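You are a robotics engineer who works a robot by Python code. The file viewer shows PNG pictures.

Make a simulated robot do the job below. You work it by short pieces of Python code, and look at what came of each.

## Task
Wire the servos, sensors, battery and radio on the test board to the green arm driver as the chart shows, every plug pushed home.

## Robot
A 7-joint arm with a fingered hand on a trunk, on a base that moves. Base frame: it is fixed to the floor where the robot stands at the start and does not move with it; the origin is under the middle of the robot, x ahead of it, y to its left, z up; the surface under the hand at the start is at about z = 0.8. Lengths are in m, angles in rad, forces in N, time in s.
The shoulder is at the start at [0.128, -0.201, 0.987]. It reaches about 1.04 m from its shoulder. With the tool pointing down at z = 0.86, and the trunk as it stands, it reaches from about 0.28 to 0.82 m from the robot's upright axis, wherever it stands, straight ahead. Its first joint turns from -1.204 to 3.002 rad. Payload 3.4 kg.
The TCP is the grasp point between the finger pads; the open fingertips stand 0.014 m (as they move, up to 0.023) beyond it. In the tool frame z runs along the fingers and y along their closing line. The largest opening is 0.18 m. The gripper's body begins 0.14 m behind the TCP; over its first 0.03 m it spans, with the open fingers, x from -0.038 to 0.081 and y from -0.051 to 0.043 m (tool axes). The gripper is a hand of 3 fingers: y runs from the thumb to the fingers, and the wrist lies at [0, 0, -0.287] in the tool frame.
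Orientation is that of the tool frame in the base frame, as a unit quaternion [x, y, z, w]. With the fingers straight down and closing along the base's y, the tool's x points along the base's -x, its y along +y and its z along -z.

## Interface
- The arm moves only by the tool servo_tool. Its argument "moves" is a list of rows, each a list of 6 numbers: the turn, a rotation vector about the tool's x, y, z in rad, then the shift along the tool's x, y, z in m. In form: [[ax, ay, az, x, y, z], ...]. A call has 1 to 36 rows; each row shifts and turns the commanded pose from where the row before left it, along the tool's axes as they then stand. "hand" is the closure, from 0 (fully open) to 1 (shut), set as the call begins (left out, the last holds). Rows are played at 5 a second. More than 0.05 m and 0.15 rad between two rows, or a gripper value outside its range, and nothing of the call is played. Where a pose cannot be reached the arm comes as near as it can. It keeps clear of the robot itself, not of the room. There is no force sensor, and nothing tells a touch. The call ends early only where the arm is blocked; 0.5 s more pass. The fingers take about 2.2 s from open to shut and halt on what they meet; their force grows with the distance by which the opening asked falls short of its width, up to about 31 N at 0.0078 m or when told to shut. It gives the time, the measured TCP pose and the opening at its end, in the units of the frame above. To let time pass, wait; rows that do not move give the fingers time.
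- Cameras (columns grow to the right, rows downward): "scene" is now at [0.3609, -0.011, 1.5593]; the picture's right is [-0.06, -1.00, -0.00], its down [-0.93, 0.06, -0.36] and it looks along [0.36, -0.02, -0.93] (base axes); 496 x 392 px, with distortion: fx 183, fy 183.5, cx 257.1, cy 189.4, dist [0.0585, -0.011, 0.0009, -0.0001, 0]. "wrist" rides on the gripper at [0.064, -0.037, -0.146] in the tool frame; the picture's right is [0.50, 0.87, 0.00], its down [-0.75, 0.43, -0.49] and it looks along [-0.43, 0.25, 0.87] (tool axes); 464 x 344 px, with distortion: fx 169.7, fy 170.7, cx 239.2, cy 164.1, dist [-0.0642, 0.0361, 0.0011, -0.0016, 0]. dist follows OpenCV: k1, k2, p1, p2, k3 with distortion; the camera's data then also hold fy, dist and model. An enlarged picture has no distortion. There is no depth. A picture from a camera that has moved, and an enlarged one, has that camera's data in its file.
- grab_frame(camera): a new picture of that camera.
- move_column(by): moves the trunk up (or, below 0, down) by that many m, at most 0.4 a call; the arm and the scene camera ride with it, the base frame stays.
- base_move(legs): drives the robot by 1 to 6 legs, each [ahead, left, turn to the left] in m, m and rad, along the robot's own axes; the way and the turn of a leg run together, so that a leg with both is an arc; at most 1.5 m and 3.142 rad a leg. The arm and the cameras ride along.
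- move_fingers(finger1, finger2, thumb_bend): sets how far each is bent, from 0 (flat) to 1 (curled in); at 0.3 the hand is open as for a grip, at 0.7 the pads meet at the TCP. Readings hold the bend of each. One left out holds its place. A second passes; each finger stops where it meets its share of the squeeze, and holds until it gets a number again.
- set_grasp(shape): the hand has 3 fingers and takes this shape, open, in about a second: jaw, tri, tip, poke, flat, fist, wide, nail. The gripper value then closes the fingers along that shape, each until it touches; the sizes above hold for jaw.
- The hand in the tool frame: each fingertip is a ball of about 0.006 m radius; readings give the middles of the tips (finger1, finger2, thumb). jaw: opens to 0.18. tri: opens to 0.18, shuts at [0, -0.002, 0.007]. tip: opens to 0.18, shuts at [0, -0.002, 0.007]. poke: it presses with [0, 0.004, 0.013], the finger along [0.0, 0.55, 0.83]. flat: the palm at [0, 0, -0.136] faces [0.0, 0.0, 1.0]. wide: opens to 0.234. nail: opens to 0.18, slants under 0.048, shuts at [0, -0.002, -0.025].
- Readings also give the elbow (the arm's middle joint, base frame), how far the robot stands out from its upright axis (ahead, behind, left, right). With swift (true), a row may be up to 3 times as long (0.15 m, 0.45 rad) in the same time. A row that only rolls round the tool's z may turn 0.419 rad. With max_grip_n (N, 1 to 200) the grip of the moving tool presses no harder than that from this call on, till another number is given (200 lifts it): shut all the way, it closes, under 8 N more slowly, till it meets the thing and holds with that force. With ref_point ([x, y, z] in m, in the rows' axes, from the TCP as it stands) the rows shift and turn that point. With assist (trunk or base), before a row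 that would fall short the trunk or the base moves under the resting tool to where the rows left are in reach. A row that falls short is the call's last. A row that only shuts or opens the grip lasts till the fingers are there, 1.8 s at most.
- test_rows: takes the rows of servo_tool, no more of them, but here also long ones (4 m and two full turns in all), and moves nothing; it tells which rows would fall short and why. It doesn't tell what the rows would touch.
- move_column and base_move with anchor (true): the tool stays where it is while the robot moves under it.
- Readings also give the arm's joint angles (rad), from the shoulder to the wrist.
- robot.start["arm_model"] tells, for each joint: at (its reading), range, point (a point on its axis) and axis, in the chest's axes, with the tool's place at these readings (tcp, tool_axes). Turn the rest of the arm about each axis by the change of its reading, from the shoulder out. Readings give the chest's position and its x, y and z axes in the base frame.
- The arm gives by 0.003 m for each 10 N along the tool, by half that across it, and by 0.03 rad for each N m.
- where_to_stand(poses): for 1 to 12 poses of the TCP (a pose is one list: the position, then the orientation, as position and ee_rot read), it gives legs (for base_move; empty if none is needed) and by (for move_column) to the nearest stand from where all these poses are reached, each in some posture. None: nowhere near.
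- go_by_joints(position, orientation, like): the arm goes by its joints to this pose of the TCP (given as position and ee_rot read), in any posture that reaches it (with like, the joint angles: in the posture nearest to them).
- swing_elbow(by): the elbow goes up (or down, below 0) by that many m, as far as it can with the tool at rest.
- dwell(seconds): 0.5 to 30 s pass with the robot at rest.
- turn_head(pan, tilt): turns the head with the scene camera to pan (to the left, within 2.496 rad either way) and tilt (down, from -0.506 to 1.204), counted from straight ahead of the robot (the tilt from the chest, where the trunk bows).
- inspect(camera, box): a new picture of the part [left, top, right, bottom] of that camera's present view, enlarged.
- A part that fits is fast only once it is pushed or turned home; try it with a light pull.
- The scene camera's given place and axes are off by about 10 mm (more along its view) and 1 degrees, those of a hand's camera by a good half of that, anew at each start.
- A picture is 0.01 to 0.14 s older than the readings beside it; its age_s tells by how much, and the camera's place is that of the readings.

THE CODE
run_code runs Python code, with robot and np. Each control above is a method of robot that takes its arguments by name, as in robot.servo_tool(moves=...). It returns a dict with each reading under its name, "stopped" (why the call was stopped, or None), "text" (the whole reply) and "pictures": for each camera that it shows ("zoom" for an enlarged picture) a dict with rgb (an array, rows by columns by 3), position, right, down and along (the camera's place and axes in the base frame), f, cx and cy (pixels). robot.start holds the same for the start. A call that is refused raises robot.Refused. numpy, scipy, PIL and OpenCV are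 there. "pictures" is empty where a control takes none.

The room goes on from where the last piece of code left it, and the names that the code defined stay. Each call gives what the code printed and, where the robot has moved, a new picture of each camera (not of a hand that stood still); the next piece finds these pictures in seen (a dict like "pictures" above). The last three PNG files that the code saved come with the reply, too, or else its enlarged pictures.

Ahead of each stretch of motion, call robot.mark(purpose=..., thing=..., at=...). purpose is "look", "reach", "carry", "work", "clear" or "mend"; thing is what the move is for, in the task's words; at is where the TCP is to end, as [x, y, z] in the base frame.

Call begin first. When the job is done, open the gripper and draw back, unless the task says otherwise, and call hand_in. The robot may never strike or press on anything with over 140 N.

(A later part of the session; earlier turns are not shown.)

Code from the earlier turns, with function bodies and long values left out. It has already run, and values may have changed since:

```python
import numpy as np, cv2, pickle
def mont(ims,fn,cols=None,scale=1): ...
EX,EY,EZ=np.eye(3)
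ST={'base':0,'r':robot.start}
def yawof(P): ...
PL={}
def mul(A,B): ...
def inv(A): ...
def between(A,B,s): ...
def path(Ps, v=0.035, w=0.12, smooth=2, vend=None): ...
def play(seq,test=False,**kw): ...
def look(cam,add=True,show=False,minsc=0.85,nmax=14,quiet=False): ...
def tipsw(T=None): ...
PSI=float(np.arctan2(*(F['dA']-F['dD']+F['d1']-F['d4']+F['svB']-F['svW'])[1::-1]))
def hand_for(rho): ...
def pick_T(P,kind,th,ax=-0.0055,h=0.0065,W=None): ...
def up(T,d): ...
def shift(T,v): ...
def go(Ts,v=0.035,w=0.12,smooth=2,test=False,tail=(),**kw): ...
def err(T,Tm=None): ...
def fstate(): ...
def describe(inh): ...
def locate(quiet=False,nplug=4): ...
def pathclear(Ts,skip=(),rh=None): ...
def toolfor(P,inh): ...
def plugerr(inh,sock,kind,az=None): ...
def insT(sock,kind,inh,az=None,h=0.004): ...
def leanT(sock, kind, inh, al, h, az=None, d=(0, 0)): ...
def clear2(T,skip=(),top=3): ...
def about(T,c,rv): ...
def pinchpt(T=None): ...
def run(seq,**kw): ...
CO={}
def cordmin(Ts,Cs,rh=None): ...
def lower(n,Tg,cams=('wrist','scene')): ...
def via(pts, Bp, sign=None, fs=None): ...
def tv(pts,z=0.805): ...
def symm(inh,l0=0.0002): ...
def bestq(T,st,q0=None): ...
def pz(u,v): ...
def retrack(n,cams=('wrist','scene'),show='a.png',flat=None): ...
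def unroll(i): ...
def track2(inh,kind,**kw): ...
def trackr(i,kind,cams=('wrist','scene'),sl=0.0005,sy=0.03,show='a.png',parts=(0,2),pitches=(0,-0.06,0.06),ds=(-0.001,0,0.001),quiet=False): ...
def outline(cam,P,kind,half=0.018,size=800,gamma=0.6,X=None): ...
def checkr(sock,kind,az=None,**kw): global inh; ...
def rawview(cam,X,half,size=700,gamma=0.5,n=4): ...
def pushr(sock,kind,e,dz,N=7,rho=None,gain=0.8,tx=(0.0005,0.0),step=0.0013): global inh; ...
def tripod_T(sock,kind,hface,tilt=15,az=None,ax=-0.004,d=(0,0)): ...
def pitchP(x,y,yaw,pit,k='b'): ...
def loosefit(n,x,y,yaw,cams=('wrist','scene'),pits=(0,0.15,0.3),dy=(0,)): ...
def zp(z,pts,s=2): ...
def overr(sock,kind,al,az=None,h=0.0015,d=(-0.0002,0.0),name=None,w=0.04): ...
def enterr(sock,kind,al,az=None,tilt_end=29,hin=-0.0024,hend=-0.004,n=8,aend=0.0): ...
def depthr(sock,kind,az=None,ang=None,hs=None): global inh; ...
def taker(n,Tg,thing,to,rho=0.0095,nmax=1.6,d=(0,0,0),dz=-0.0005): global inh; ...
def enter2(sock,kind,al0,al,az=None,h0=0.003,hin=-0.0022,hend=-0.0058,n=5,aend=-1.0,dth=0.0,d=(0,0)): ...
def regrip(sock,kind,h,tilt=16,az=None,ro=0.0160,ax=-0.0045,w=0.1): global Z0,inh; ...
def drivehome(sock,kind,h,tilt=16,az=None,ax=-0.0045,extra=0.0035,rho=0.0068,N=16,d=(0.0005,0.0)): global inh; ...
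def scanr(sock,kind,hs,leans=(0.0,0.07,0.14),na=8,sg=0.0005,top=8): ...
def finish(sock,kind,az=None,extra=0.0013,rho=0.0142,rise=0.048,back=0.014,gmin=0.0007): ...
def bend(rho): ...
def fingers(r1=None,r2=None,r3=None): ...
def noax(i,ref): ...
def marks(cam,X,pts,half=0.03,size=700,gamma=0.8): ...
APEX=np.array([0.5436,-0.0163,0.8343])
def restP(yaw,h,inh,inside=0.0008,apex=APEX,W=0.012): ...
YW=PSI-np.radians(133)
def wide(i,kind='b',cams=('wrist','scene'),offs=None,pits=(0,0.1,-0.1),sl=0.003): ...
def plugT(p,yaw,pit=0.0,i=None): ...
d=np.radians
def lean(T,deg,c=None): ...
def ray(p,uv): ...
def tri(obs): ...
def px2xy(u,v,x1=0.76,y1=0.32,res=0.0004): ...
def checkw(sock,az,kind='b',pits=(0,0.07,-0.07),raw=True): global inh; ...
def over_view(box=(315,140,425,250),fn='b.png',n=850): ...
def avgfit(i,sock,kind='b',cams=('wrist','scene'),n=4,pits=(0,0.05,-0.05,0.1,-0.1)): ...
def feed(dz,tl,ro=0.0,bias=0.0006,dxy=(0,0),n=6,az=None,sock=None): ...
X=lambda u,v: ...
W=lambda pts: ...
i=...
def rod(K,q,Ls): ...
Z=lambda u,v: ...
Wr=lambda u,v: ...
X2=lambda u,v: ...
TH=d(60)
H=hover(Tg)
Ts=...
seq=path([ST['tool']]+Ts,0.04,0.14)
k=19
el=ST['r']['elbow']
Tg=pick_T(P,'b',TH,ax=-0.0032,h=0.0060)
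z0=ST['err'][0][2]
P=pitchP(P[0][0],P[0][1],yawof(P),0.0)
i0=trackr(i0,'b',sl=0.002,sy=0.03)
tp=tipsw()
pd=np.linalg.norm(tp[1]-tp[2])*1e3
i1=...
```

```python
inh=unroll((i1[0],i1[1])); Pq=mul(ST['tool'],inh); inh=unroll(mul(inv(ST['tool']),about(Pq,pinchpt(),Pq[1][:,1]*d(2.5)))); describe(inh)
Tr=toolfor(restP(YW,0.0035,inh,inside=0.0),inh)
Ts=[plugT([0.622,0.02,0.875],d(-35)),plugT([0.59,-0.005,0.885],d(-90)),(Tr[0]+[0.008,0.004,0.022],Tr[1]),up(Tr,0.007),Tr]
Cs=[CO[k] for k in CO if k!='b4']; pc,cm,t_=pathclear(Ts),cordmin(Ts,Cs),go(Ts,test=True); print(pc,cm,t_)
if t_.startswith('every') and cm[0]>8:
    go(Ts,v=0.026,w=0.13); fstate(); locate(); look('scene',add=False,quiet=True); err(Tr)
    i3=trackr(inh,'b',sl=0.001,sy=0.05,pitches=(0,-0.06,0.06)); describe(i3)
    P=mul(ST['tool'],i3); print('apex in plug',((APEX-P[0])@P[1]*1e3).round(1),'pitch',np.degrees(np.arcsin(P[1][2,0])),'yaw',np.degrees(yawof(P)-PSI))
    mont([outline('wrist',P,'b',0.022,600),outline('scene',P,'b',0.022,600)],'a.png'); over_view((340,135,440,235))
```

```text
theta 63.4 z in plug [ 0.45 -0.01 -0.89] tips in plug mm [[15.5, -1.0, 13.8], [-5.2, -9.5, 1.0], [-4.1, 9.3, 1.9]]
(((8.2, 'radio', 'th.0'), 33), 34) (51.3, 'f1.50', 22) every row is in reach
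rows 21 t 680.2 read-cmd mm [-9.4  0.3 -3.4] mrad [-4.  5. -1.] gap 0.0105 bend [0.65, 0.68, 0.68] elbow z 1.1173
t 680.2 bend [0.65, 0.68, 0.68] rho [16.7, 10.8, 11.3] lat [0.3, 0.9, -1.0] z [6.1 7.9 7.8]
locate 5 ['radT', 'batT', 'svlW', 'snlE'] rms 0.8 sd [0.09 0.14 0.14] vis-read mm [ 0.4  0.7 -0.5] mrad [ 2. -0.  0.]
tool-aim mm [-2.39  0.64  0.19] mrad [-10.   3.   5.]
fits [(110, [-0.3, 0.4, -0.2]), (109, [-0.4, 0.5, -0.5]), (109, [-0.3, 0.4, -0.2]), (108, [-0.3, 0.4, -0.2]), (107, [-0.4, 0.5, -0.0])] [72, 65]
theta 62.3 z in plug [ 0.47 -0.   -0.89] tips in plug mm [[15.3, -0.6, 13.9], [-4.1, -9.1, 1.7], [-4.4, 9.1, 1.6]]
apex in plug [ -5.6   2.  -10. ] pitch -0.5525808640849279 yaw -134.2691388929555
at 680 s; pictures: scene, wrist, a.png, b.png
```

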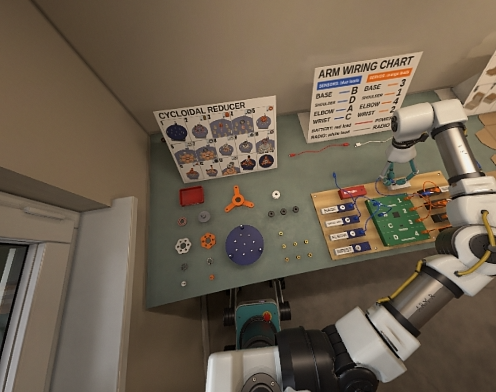

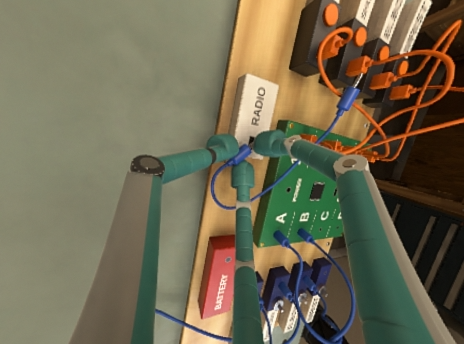

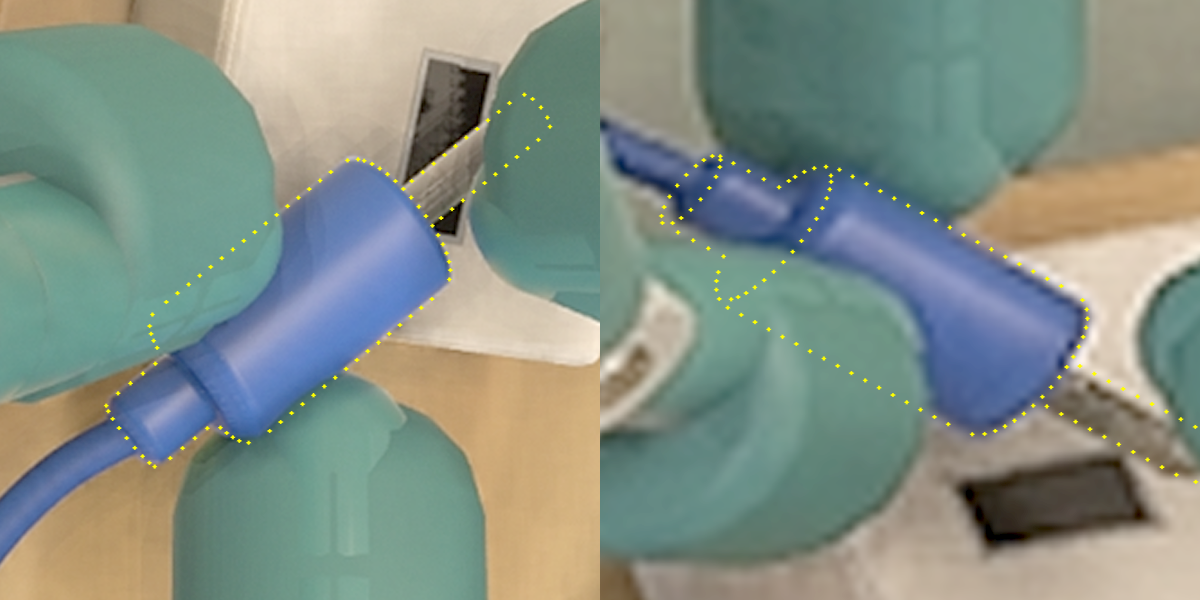

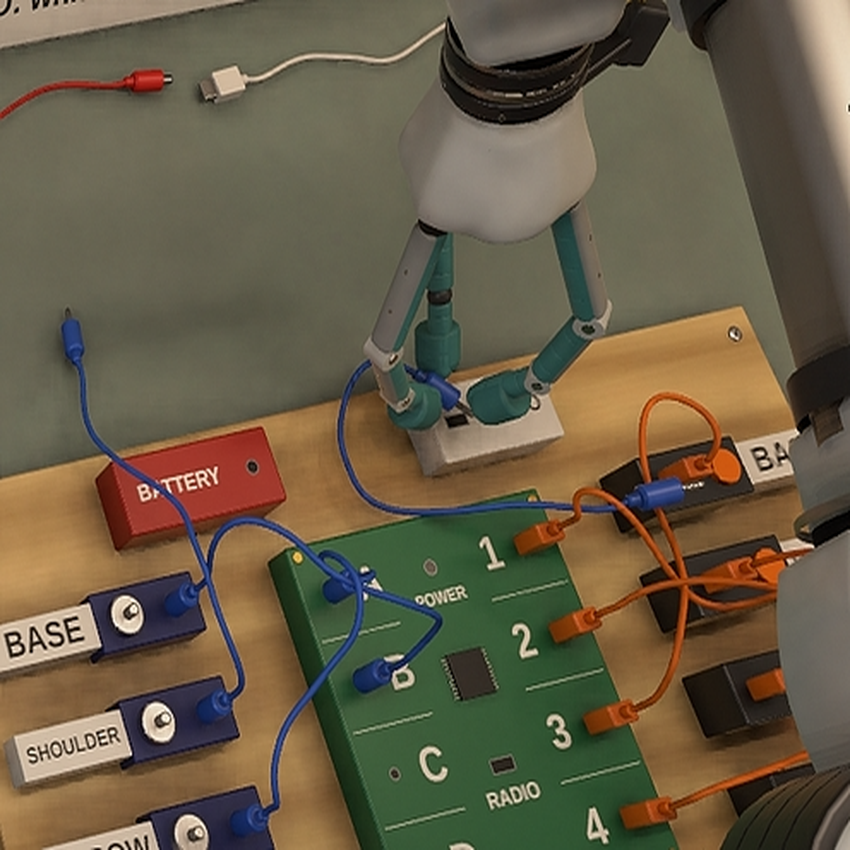

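```python
inh=i3; Pr=restP(YW,0.0,inh,inside=-0.0006); T0=toolfor(Pr,inh); c0=pinchpt(T0); lat=Pr[1][:,1]; T1=about(T0,c0,-lat*d(4))
z0=ST['err'][0][2]; run([up(T0,0.002),up(between(T0,T1,0.6),0.0004),up(T1,-0.0006)],max_grip_n=5); print('give',(ST['err'][0][2]-z0)*1e3)
fingers(0.0098,None,None); locate(); look('scene',add=False,quiet=True); err(T1)
OFF=[(0,0,0),(0,0,0.001),(0,0.001,0),(0,-0.001,0),(-0.001,0,0),(0.001,0,0),(-0.001,0,0.001)]
def oncorner(pits):
    global P,i
    i=wide(mul(inv(ST['tool']),Pr),offs=OFF,pits=pits); describe(i); P=mul(ST['tool'],i); print('apex in plug',((APEX-P[0])@P[1]*1e3).round(1),'pitch',np.degrees(np.arcsin(P[1][2,0])).round(1),'tips over top',((tipsw()[:,2]-APEX[2])*1e3).round(1))
oncorner((0,-0.07,0.05))
```

```text
rows 3 t 681.5 read-cmd mm [-6.7  0.7 -2.7] mrad [-5. -2. -3.] gap 0.0099 bend [0.65, 0.67, 0.68] elbow z 1.1194
give 0.6990660443435548
read-cmd [-6.9  0.8 -2.5] None
t 682.3 bend [0.68, 0.68, 0.68] rho [12.0, 12.2, 11.9] lat [-0.5, 0.8, -0.0] z [6.8 6.7 7.6]
locate 3 ['radT', 'batT', 'svlE', 'svlW', 'snlE'] rms 0.53 sd [0.1  0.13 0.18] vis-read mm [-1.1 -0.2 -1. ] mrad [ 2.  1. -2.]
tool-aim mm [ 0.97 -0.4  -0.21] mrad [-1. -6. -4.]
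[(76, [-0.6, 1.0, -0.1], [53, 51]), (75, [-0.6, 1.1, 0.0], [60, 46]), (75, [-0.6, 1.0, -0.1], [53, 49]), (73, [-0.6, 0.9, -0.1], [54, 44]), (73, [-0.6, 1.1, 0.1], [71, 42])]
theta 58.8 z in plug [ 0.52  0.02 -0.85] tips in plug mm [[11.2, 0.7, 12.0], [-4.5, -10.6, 2.3], [-4.1, 9.9, 2.0]]
apex in plug [-3.  -1.2 -5.9] pitch 0.3 tips over top [17.9  8.1  7.9]
at 682 s; pictures: scene, wrist, a.png
```

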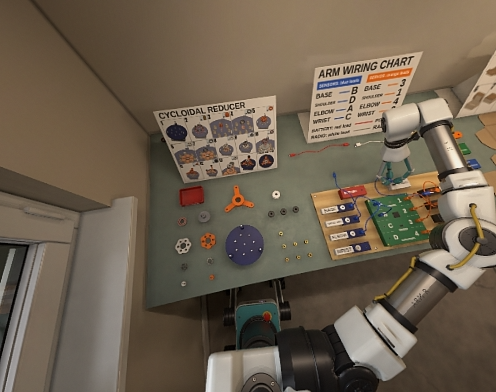

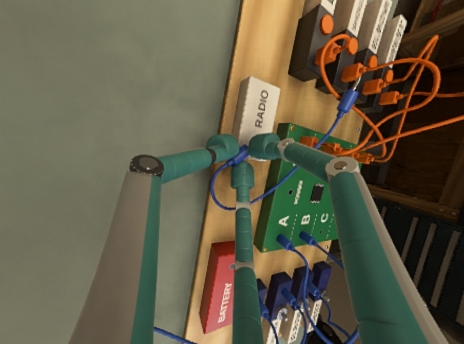

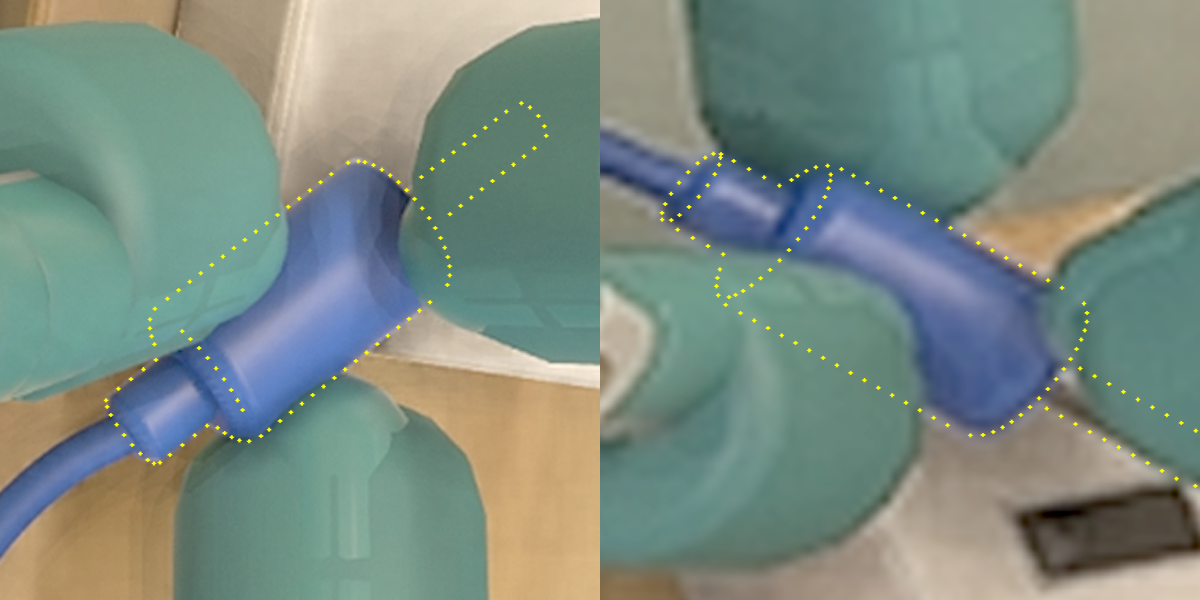

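```python
A=ST['tool']; c0=pinchpt(A); z0=ST['err'][0][2]; fw=Pr[1][:,0]
seq=[shift(about(A,c0,-lat*d(13)*k),(-EZ*0.0046-lat*0.0008+fw*0.0005)*k) for k in np.arange(1,7)/6]; print(clear2(seq[-1]))
run(seq,max_grip_n=4); fstate(); print('give',(ST['err'][0][2]-z0)*1e3); locate(); look('scene',add=False,quiet=True); err(seq[-1]); oncorner((0,-0.06,-0.12,-0.18))
```

```text
[(2.4, 'radio', 'th.0'), (3.0, 'radio', 'f2.0'), (10.7, 'radio', 'f1.0')]
rows 6 t 684.1 read-cmd mm [-7.5  1.8  0.9] mrad [-2.  3. -4.] gap 0.0045 bend [0.68, 0.68, 0.68] elbow z 1.1161
t 684.1 bend [0.68, 0.68, 0.68] rho [12.0, 11.8, 11.7] lat [-0.5, -1.5, -0.5] z [6.8 7.8 7.1]
give 3.3593915450023104
locate 5 ['radT', 'svlS', 'svlE', 'svlW'] rms 0.52 sd [0.1  0.13 0.22] vis-read mm [-0.3 -0.7 -1.6] mrad [-1. -2.  0.]
tool-aim mm [0.28 0.5  2.8 ] mrad [1. 4. 1.]
[(64, [0.6, 0.2, 0.5], [56, 39]), (63, [0.6, 0.2, 0.5], [60, 39]), (62, [0.6, 0.2, 0.6], [64, 39]), (62, [0.6, 0.1, 0.4], [56, 40]), (62, [0.7, 0.2, 0.6], [65, 39])]
theta 51.5 z in plug [ 0.62 -0.07 -0.78] tips in plug mm [[8.5, -0.7, 12.1], [-5.0, -10.8, 0.9], [-4.5, 10.1, 0.4]]
apex in plug [-4.9  0.3 -6.1] pitch 5.8 tips over top [19.4  6.9  6.4]
at 684 s; pictures: scene, wrist, a.png
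```

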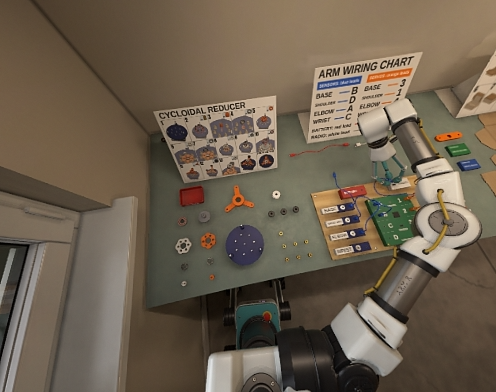

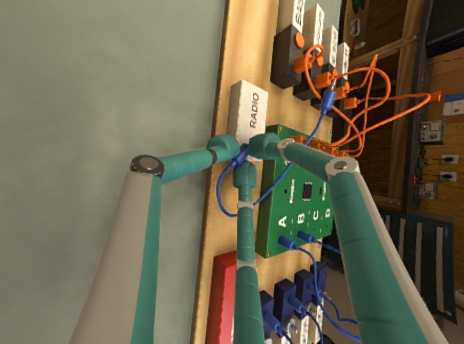

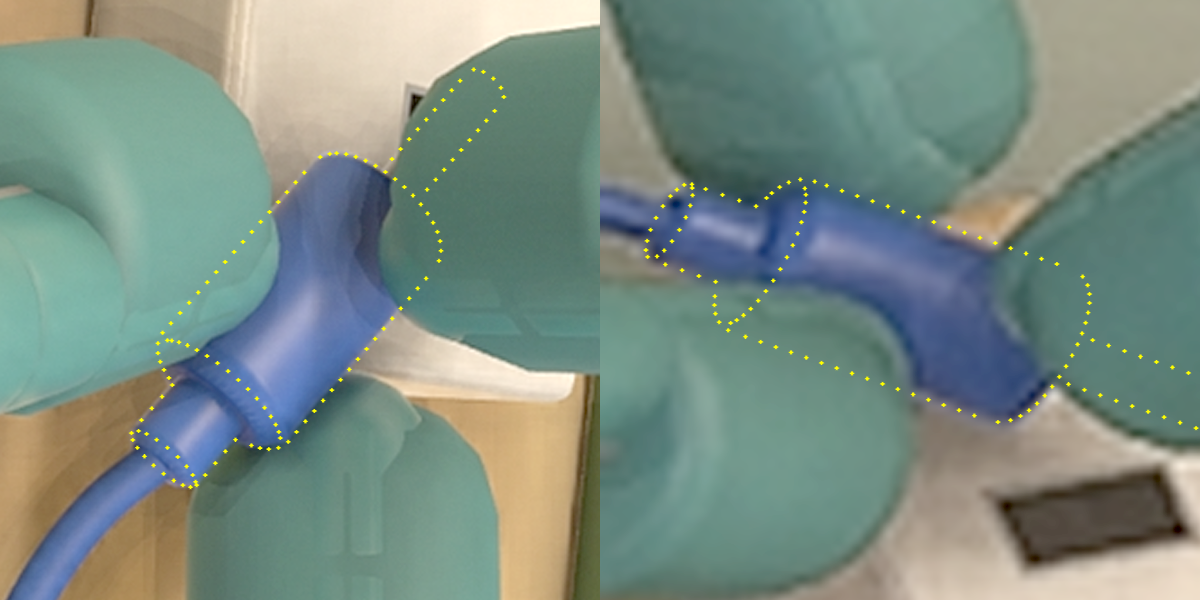

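```python
play([up(ST['cmd'],-0.0003),up(ST['cmd'],-0.0006)],max_grip_n=2.5); fstate(); print('give',(ST['err'][0][2]-z0)*1e3); locate(); look('scene',add=False,quiet=True); oncorner((0,-0.06,-0.12,0.05))
```

```text
rows 2 t 685.0 read-cmd mm [-7.7  0.8 -2.6] mrad [-4.  4. -1.] gap 0.0053 bend [0.68, 0.67, 0.68] elbow z 1.1143
t 685.0 bend [0.68, 0.67, 0.68] rho [12.0, 13.2, 12.5] lat [-0.5, -2.2, -0.3] z [6.8 8.7 7.9]
give -0.1406084549976372
locate 5 ['radT', 'svlS', 'svlE', 'svlW'] rms 0.59 sd [0.1  0.13 0.21] vis-read mm [-0.7  0.  -0.5] mrad [ 1.  2. -2.]
[(70, [1.2, -0.5, -0.2], [59, 51]), (70, [1.2, -0.5, -0.2], [62, 50]), (69, [1.2, -0.5, -0.2], [62, 51]), (69, [1.3, -0.4, -0.2], [59, 48]), (66, [1.1, -0.6, -0.4], [59, 51])]
theta 45.4 z in plug [ 0.7  -0.06 -0.71] tips in plug mm [[7.2, -0.1, 10.6], [-4.3, -12.1, -2.4], [-4.2, 11.1, -3.2]]
apex in plug [-4.8  0.9 -5.8] pitch -0.0 tips over top [16.5  3.4  2.7]
at 685 s; pictures: scene, wrist, a.png
```

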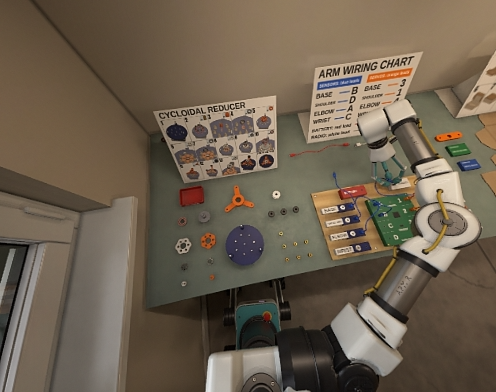

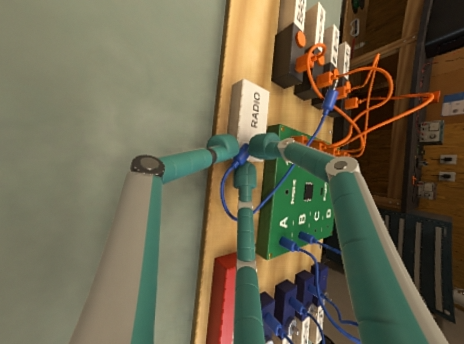

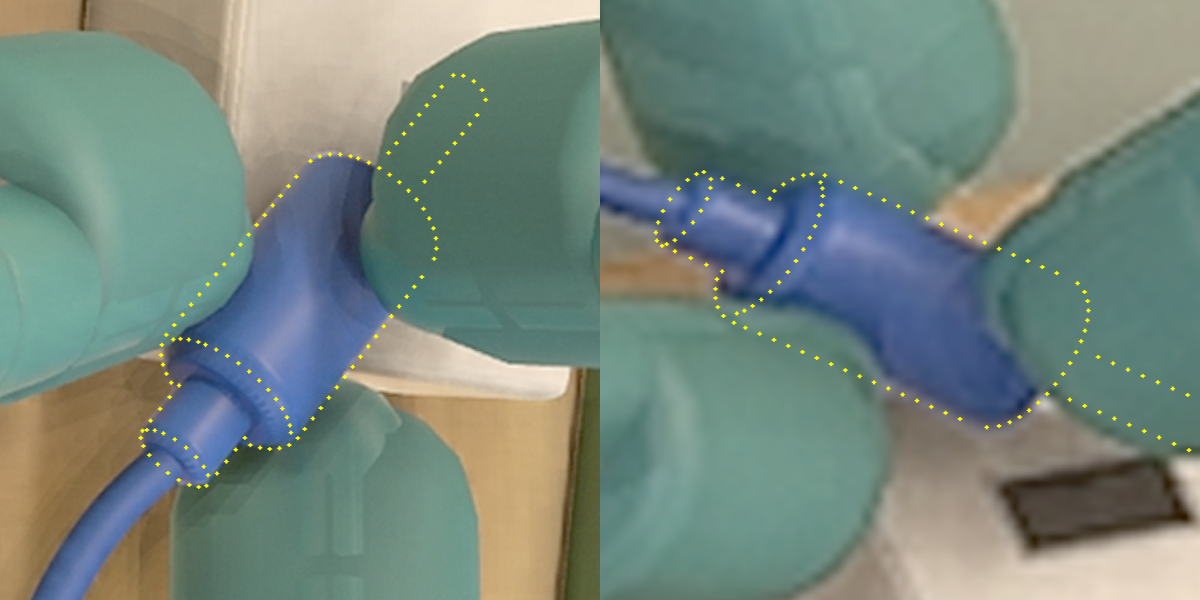

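```python
play([ST['cmd']],max_grip_n=7); fstate(); r=fingers(0.0092,0.0092,0.0092); print(r['finger_gap']); locate(); look('scene',add=False,quiet=True); oncorner((0,-0.06,0.06,0.12))
```

```text
rows 1 t 685.7 read-cmd mm [-7.8  0.9 -2.1] mrad [-5.  7. -4.] gap 0.0046 bend [0.68, 0.67, 0.68] elbow z 1.1158
t 685.7 bend [0.68, 0.67, 0.68] rho [10.2, 12.7, 12.5] lat [-0.5, -1.2, -0.3] z [8.3 7.4 7.9]
read-cmd [-8.4  0.9 -1.1] None
t 686.7 bend [0.68, 0.67, 0.68] rho [11.3, 11.8, 12.5] lat [0.1, -0.2, -0.3] z [7.9 7.7 7.9]
0.006
locate 5 ['radT', 'svlS', 'svlE', 'svlW'] rms 0.45 sd [0.1  0.13 0.21] vis-read mm [ 0.4  0.1 -1. ] mrad [ 4. -2.  1.]
[(77, [0.5, 0.1, -0.2], [56, 55]), (76, [0.5, 0.1, -0.2], [57, 53]), (76, [0.5, 0.1, -0.2], [61, 54]), (76, [0.6, 0.1, -0.2], [63, 49]), (76, [0.5, 0.1, -0.2], [62, 55])]
theta 45.3 z in plug [ 0.7  -0.02 -0.71] tips in plug mm [[7.8, -0.6, 10.2], [-4.7, -10.5, -1.5], [-4.5, 10.5, -2.2]]
apex in plug [-4.1 -0.  -5.8] pitch -0.0 tips over top [16.1  4.3  3.6]
at 687 s; pictures: scene, wrist, a.png
```

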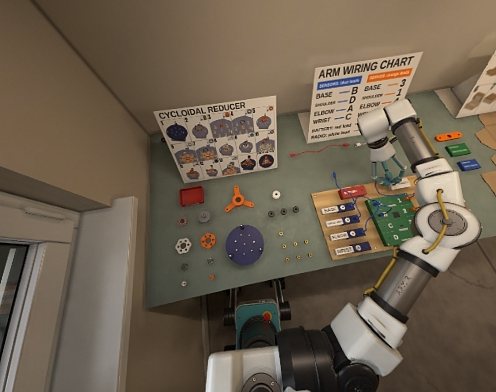

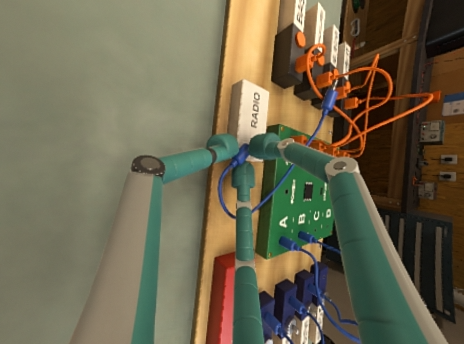

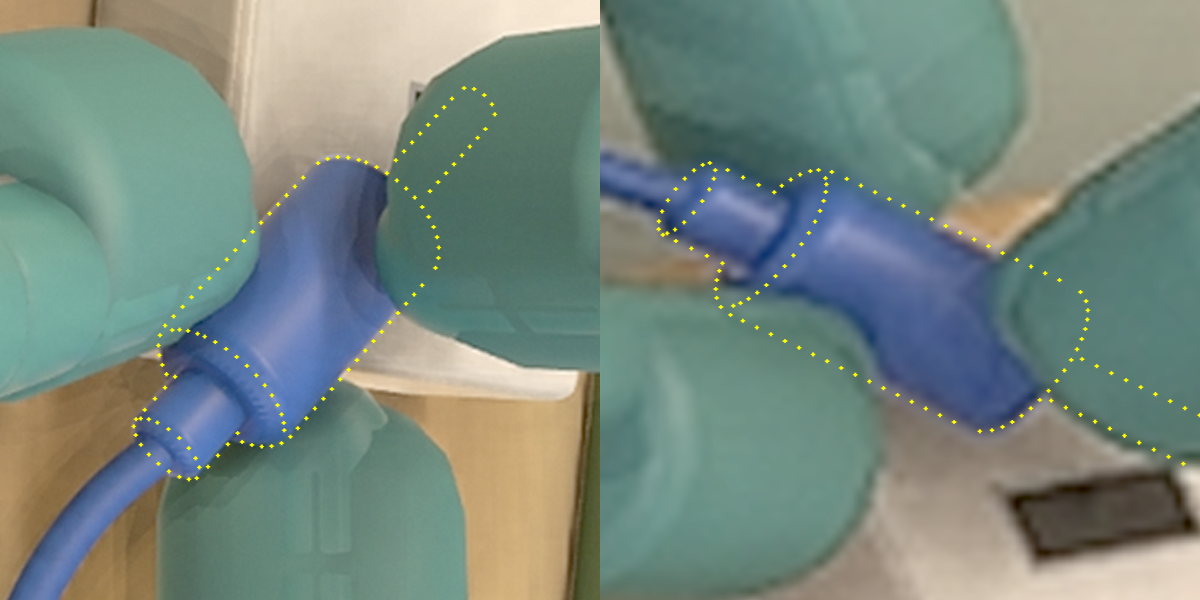

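```python
inh=i; robot.mark(purpose='mend',thing='lift the dropped blue WRIST lead off the orange cords',at=[0.64,0.0,1.07])
go([shift(up(ST['tool'],0.028),np.array([0.006,0.004,0]))],v=0.009,w=0.06); fstate(); locate(); look('scene',add=False,quiet=True)
inh=wide(inh,offs=OFF+[(0,0,-0.001),(0.001,0,-0.001)],pits=(0,0.08,-0.06,0.16)); describe(inh)
```

```text
rows 5 t 688.1 read-cmd mm [-8.8  0.1 -2.7] mrad [-4.  4. -2.] gap 0.006 bend [0.68, 0.67, 0.68] elbow z 1.1255
t 688.1 bend [0.68, 0.67, 0.68] rho [11.1, 12.3, 12.5] lat [0.8, 0.5, -0.3] z [7.6 8.5 7.9]
locate 6 ['radT', 'batT', 'svlB', 'svlS', 'svlE'] rms 0.5 sd [0.09 0.15 0.14] vis-read mm [-0.2  0.3 -1.7] mrad [ 3.  0. -1.]
[(84, [0.0, -0.1, -1.3], [61, 51]), (82, [0.0, -0.1, -1.3], [57, 55]), (82, [0.0, -0.1, -1.3], [59, 51]), (81, [0.0, -0.1, -1.3], [63, 52]), (81, [0.1, -0.1, -1.3], [58, 50])]
theta 44.4 z in plug [ 0.71  0.02 -0.7 ] tips in plug mm [[7.2, -0.8, 11.7], [-4.2, -10.7, -1.5], [-5.1, 10.4, -1.0]]
at 688 s; pictures: scene, wrist, a.png
```

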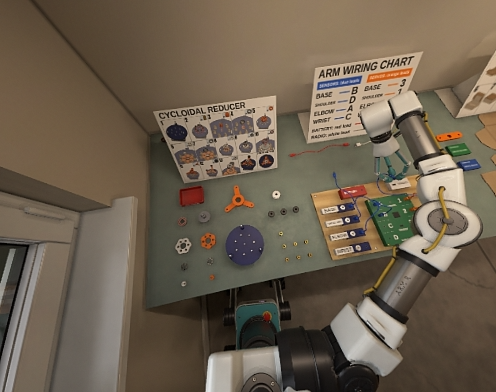

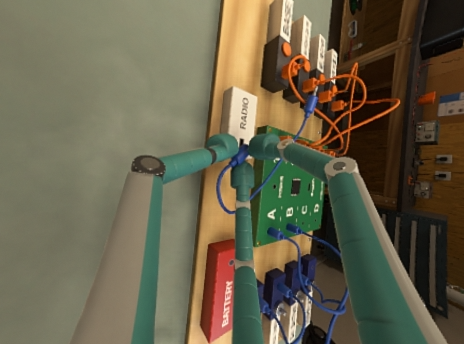

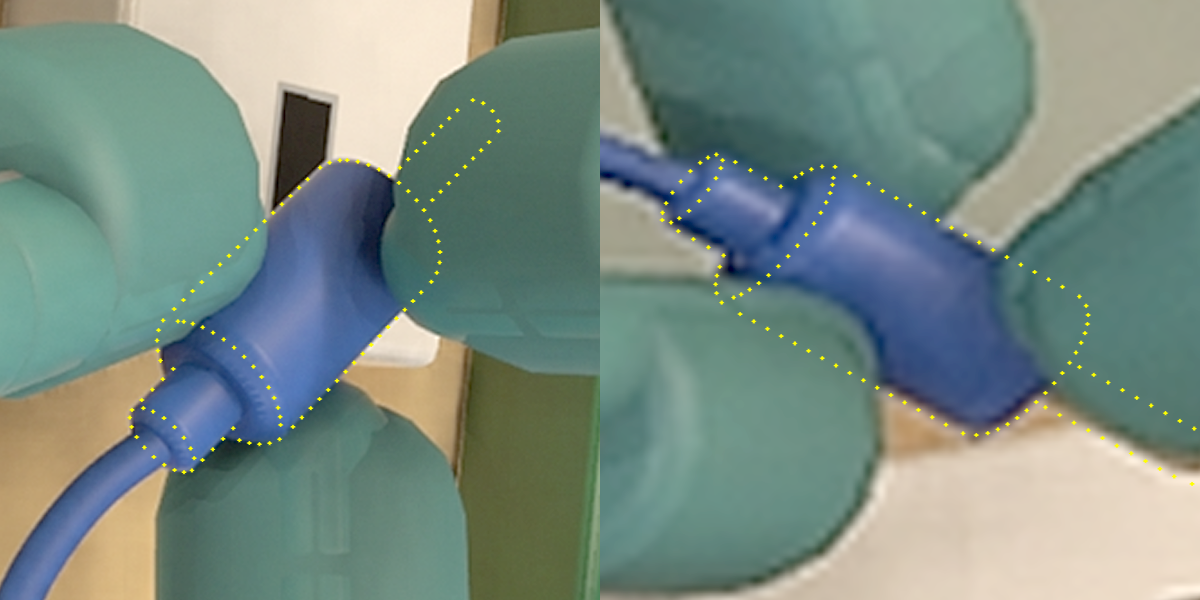

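```python
Ts=[lean(plugT([0.59,0.02,0.95],d(-115),d(6)),9),lean(plugT([0.625,0.025,1.03],d(-96),d(12)),16),lean(plugT([0.632,-0.015,1.07],d(-86),d(15)),16)]
t_=go(Ts,test=True); print(t_,pathclear(Ts))
if t_.startswith('every'):
    go(Ts,v=0.02,w=0.1); fstate(); locate(); look('scene',add=False,quiet=True); over_view((315,105,445,235),n=900)
    i1=wide(inh,cams=('wrist',),offs=[(0,0,0),(0,0,-0.001)],pits=(0,0.08,0.16)); describe(noax(i1,inh))
```

```text
every row is in reach (((30.2, 'radio', 'f2.0'), 0), 27)
rows 14 t 691.4 read-cmd mm [-6.8  1.  -1.9] mrad [ 2.  4. -5.] gap 0.006 bend [0.68, 0.67, 0.68] elbow z 1.1972
t 691.4 bend [0.68, 0.67, 0.68] rho [11.1, 12.3, 12.5] lat [0.8, 0.5, -0.3] z [7.6 8.5 7.9]
locate 4 [] rms 0.09 sd [0.72 1.33 0.86] vis-read mm [-0.4 -0.1 -1.7] mrad [-2. -0.  4.]
[(35, [-2.6, 1.8, 3.8], [68]), (34, [-2.5, 1.8, 3.7], [68]), (32, [-2.6, 1.8, 4.0], [69]), (32, [1.4, -1.1, -1.4], [54]), (32, [-2.7, 1.9, 4.1], [67])]
theta 43.2 z in plug [ 0.73  0.06 -0.68] tips in plug mm [[7.0, -0.3, 12.2], [-3.6, -10.8, -1.3], [-5.7, 10.1, -0.9]]
at 697 s; pictures: scene, wrist, b.png, a.png
```

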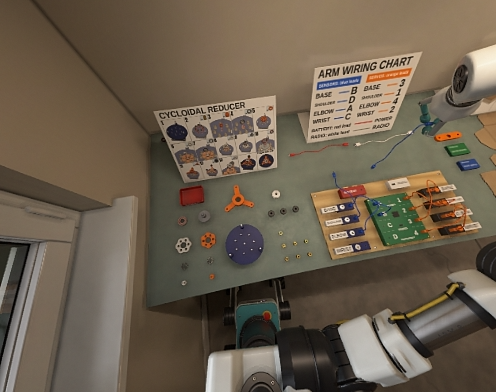

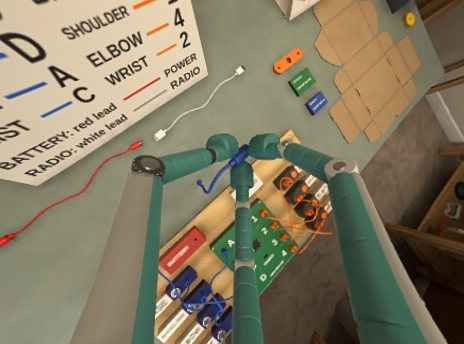

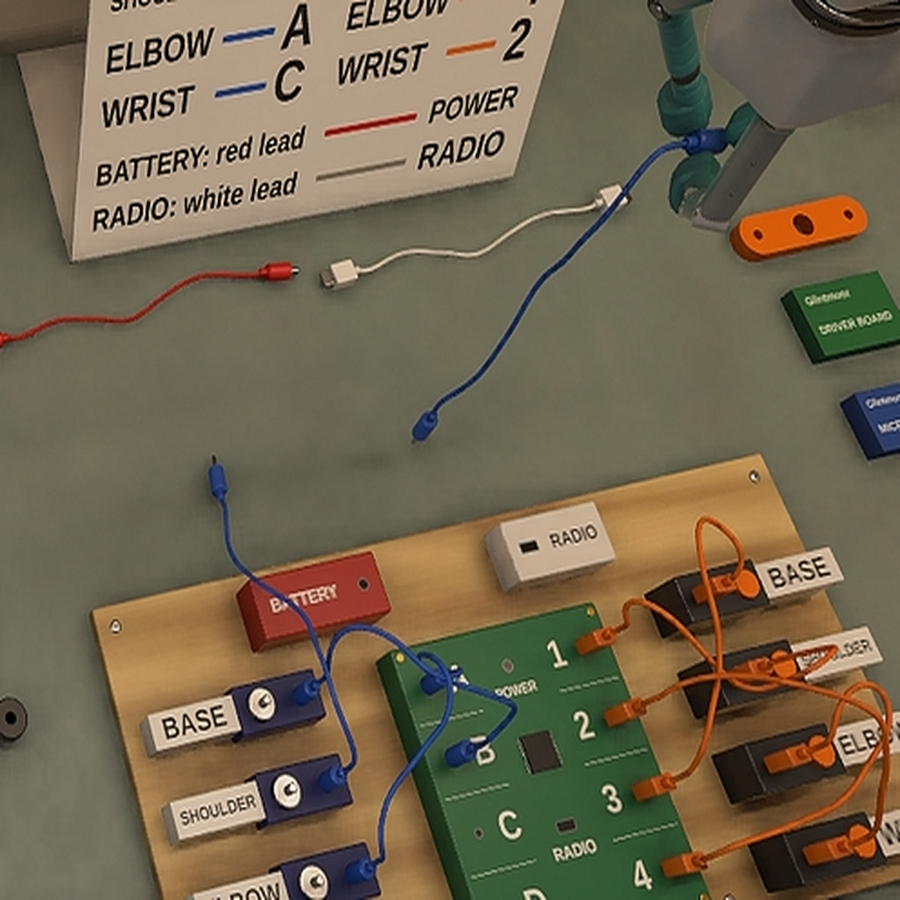

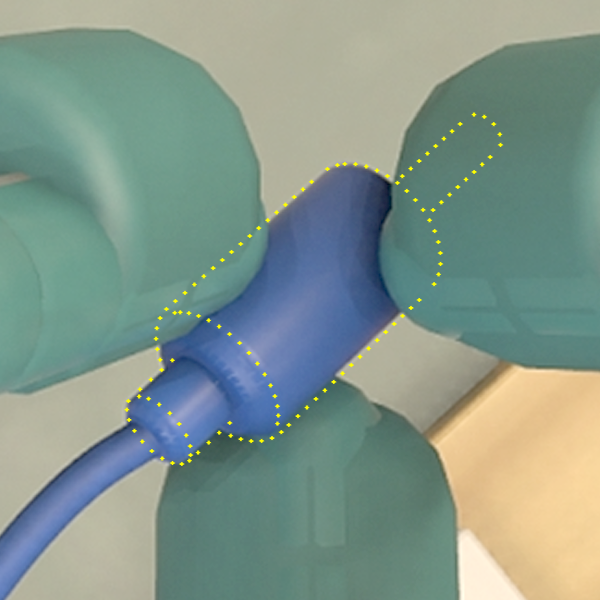

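```python
AZ=PSI-d(12); AL=d(4); Bp=leanT('dC','b',inh,AL,0.006,AZ); Cs=[CO[k] for k in CO if k!='b4']
pts=[[0.612,-0.015,1.025],[0.52,-0.008,1.0],[0.43,0.005,0.98],[0.362,0.022,0.957],[0.334,0.044,0.93],[0.35,0.058,0.885]]
Ts=via(pts,Bp,fs=[0.05,0.3,0.62,0.9,1.0,1.0]); print([T[1][:,2].round(2).tolist() for T in Ts])
pc,cm,t_=pathclear(Ts),cordmin(Ts,Cs),go(Ts,test=True); print(pc,cm,t_)
if t_.startswith('every') and cm[0]>8:
    robot.mark(purpose='carry',thing='blue WRIST lead to jack C',at=[float(x) for x in Bp[0]])
    go(Ts,v=0.021,w=0.1); fstate(); e=checkw('dC',AZ); over_view()
```

```text
swing, roll [ 32. 106.]
[[0.31, -0.49, -0.82], [0.41, -0.39, -0.83], [0.53, -0.25, -0.81], [0.62, -0.13, -0.78], [0.64, -0.08, -0.76], [0.64, -0.08, -0.76], [0.64, -0.08, -0.76]]
(((14.2, 'driver', 'f1.47'), 45), 46) (33.2, 'f2.47', 38) every row is in reach
rows 27 t 702.5 read-cmd mm [-9.8  0.9 -2.8] mrad [-3.  4. -4.] gap 0.006 bend [0.68, 0.67, 0.68] elbow z 0.8303
t 702.5 bend [0.68, 0.67, 0.68] rho [11.1, 12.3, 12.5] lat [0.8, 0.5, -0.3] z [7.6 8.5 7.9]
locate 4 ['snlS', 'batT', 'snlB'] rms 0.6 sd [0.08 0.11 0.18] vis-read mm [ 1.1  1.3 -1.4] mrad [ 1. -2.  1.]
[(59, [0.2, -0.3, -0.4], [58, 25]), (58, [0.4, -0.4, -0.6], [65, 24]), (57, [0.5, -0.5, -0.7], [67, 27]), (57, [0.5, -0.4, -0.6], [66, 25]), (57, [0.4, -0.4, -0.6], [69, 24])]
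theta 46.8 z in plug [ 0.69  0.03 -0.73] tips in plug mm [[7.6, -0.4, 11.8], [-4.3, -10.5, -1.0], [-5.5, 10.5, -0.5]]
dC tip off mm [-1.77  2.08] tip h 5.3 face h 18.42 tilt/yaw deg [ 2.   6.1 -0.5]
[(13.2, 'driver', 'f1.47'), (26.5, 'driver', 'f2.0'), (27.7, 'driver', 'th.0')]
at 703 s; pictures: scene, wrist, a.png, b.png
```

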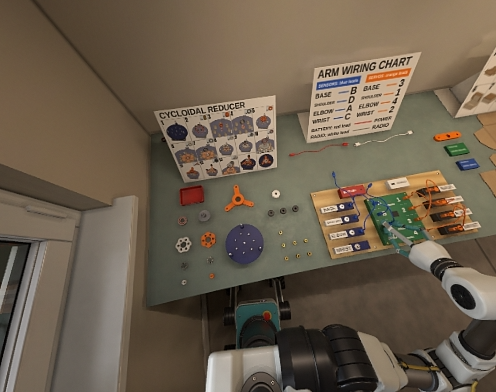

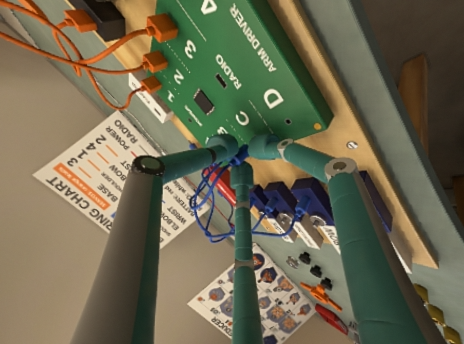

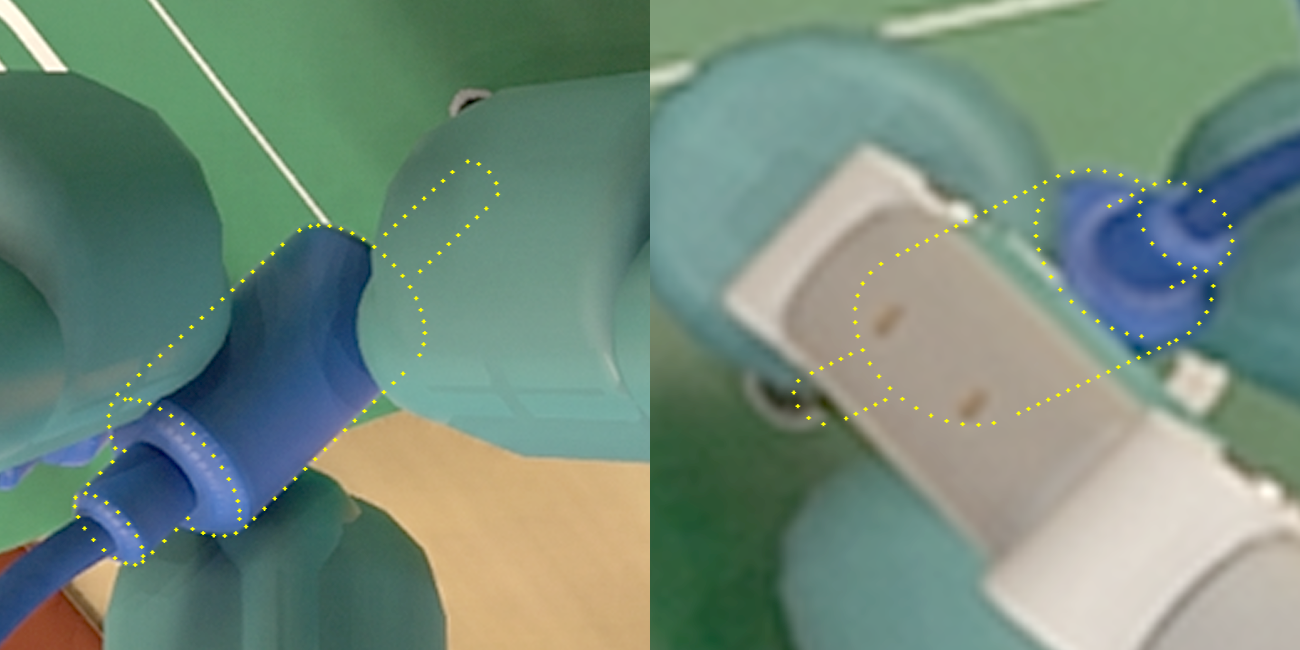

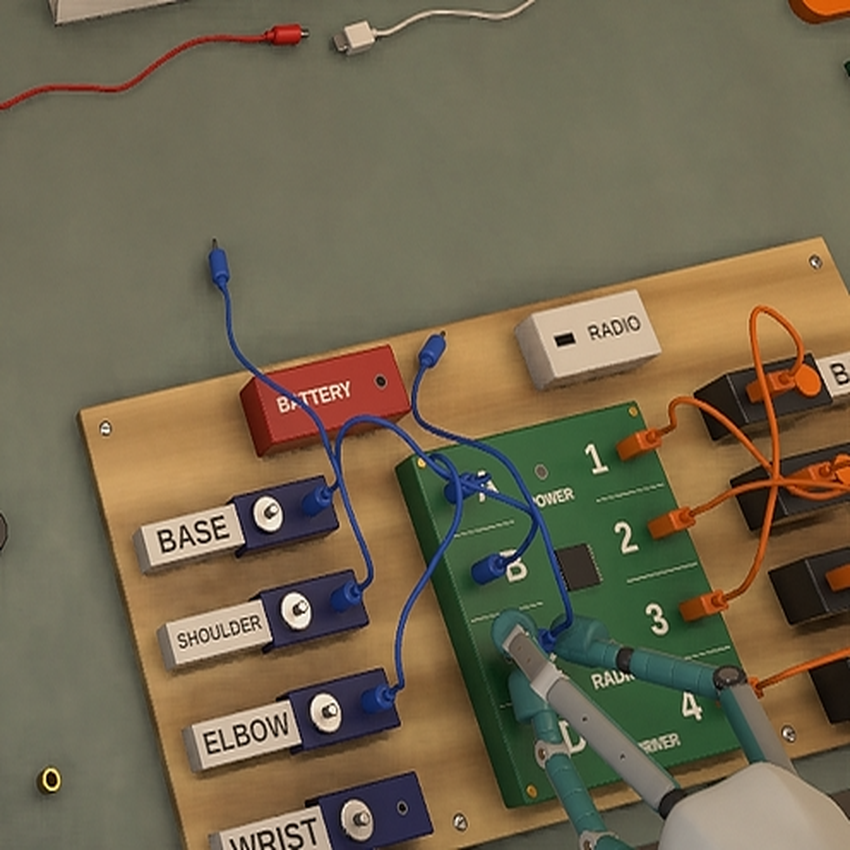

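```python
print(ST['r']['elbow']); inh=avgfit(inh,'dC',n=2); describe(inh); AL=d(4)
T1=leanT('dC','b',inh,AL,0.0016,AZ); robot.mark(purpose='work',thing='push plug into jack C',at=[float(x) for x in insT('dC','b',inh,AZ,h=0)[0]])
go([up(T1,0.002),T1],v=0.004,w=0.04,smooth=1); fstate(); e=checkw('dC',AZ,pits=(0,0.04,-0.04)); i1=avgfit(inh,'dC',n=3); describe(i1); plugerr(i1,'dC','b',AZ)
P=mul(ST['tool'],i1); X=P[0]+P[1][:,0]*0.008; mont([outline('wrist',P,'b',0.022,650,X=X),outline('scene',P,'b',0.022,650,X=X)],'a.png')
```

```text
[-0.0767, 0.0417, 0.8303]
22 tip mean [-0.35  2.4   4.87] sd [0.07 0.03 0.04]
theta 44.5 z in plug [ 0.71  0.04 -0.7 ] tips in plug mm [[6.8, -0.1, 12.5], [-4.4, -10.4, -0.7], [-6.0, 10.6, -0.3]]
rows 3 t 703.7 read-cmd mm [-8.2  0.2 -2.3] mrad [-2.  4. -2.] gap 0.006 bend [0.68, 0.67, 0.68] elbow z 0.8367
t 703.7 bend [0.68, 0.67, 0.68] rho [11.1, 12.3, 12.5] lat [0.8, 0.5, -0.3] z [7.6 8.5 7.9]
locate 4 ['snlE', 'snlS', 'batT', 'radT', 'snlB'] rms 0.27 sd [0.07 0.1  0.15] vis-read mm [ 0.4  1.8 -1.2] mrad [-1. -1. -1.]
[(61, [0.0, -0.1, 0.0], [66, 28]), (60, [-0.0, -0.0, 0.1], [66, 27]), (59, [-0.0, -0.0, 0.1], [67, 27]), (59, [-0.0, -0.0, 0.1], [64, 25]), (59, [0.0, -0.0, 0.1], [67, 27])]
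theta 45.0 z in plug [ 0.71  0.04 -0.71] tips in plug mm [[6.8, -0.0, 12.4], [-4.4, -10.3, -0.7], [-6.0, 10.7, -0.3]]
dC tip off mm [ 0.56 -0.12] tip h 2.22 face h 15.38 tilt/yaw deg [ 1.   4.5 -0. ]
[(10.7, 'driver', 'f1.47'), (23.6, 'driver', 'f2.0'), (25.4, 'driver', 'th.0')]
40 tip mean [ 0.52 -0.21  2.24] sd [0.07 0.03 0.07]
theta 45.0 z in plug [ 0.71  0.04 -0.71] tips in plug mm [[6.8, -0.1, 12.4], [-4.4, -10.3, -0.8], [-6.0, 10.7, -0.3]]
dC tip off mm [ 0.52 -0.21] tip h 2.24 face h 15.4 tilt/yaw deg [ 0.8  4.5 -0. ]
at 704 s; pictures: scene, wrist, a.png
```

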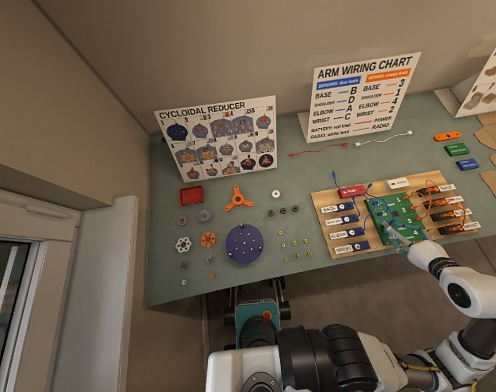

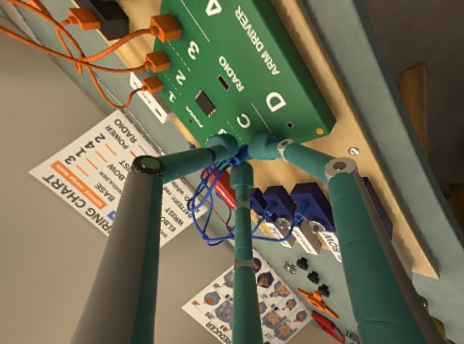

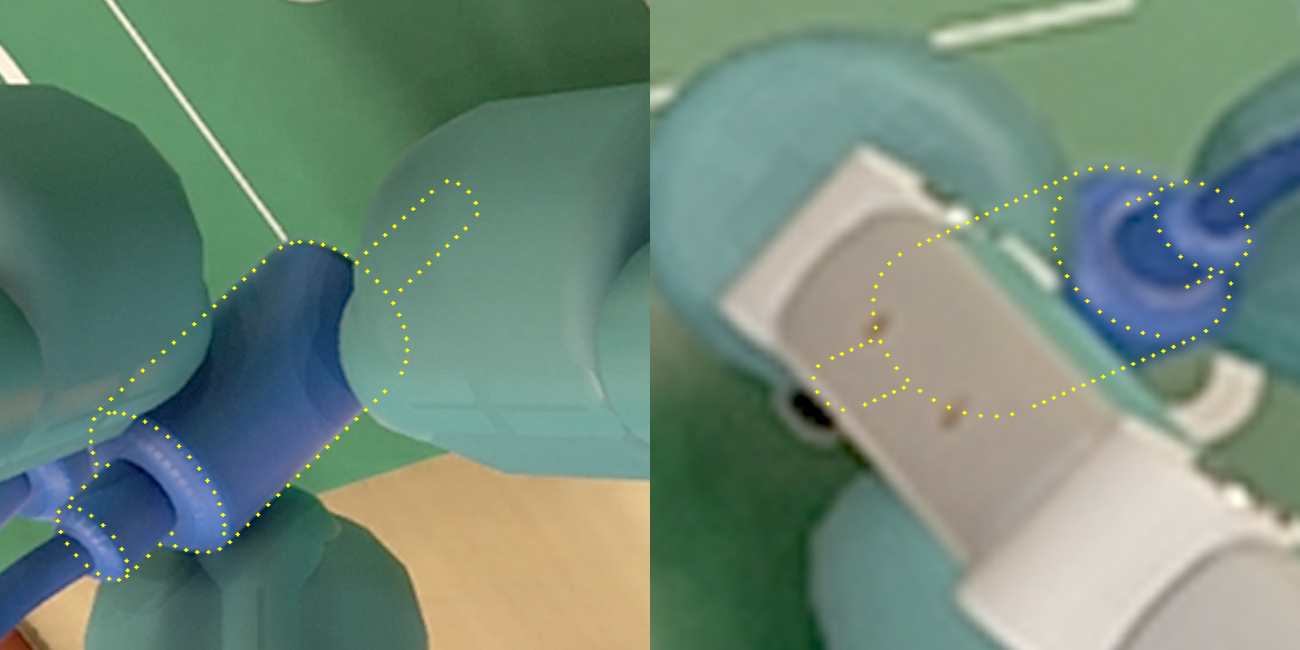

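```python
inh=i1; z0=ST['err'][0][2]; run([leanT('dC','b',inh,AL,h,AZ,d=(0.0003,0)) for h in (0.0012,0.0002,-0.0008,-0.0019,-0.003)]); fstate(); print('give',(ST['err'][0][2]-z0)*1e3); e=checkw('dC',AZ,pits=(0,0.05,-0.05))
```

```text
rows 5 t 705.1 read-cmd mm [-8.6  1.7 -2.3] mrad [-5.  3. -4.] gap 0.006 bend [0.68, 0.67, 0.68] elbow z 0.8277
t 705.1 bend [0.68, 0.67, 0.68] rho [11.1, 12.3, 12.5] lat [0.8, 0.5, -0.3] z [7.6 8.5 7.9]
give 0.022829125531642624
locate 4 ['snlE', 'snlS', 'batT', 'radT', 'snlB'] rms 0.31 sd [0.07 0.09 0.15] vis-read mm [ 1.2  0.5 -1. ] mrad [ 1. -2. -0.]
[(54, [-0.2, 0.1, 0.1], [60, 26]), (54, [-0.3, 0.1, 0.1], [62, 26]), (53, [-0.3, 0.1, 0.1], [63, 25]), (53, [-0.3, 0.1, 0.1], [66, 25]), (53, [-0.2, 0.1, 0.0], [59, 26])]
theta 44.4 z in plug [ 0.71  0.05 -0.7 ] tips in plug mm [[6.9, -0.0, 12.3], [-4.0, -10.5, -1.0], [-6.0, 10.5, -0.5]]
dC tip off mm [1.01 0.43] tip h -2.62 face h 10.56 tilt/yaw deg [ 1.7  2.9 -0. ]
[(5.3, 'driver', 'f1.47'), (18.6, 'driver', 'f2.0'), (20.4, 'driver', 'th.0')]
at 705 s; pictures: scene, wrist, a.png
```

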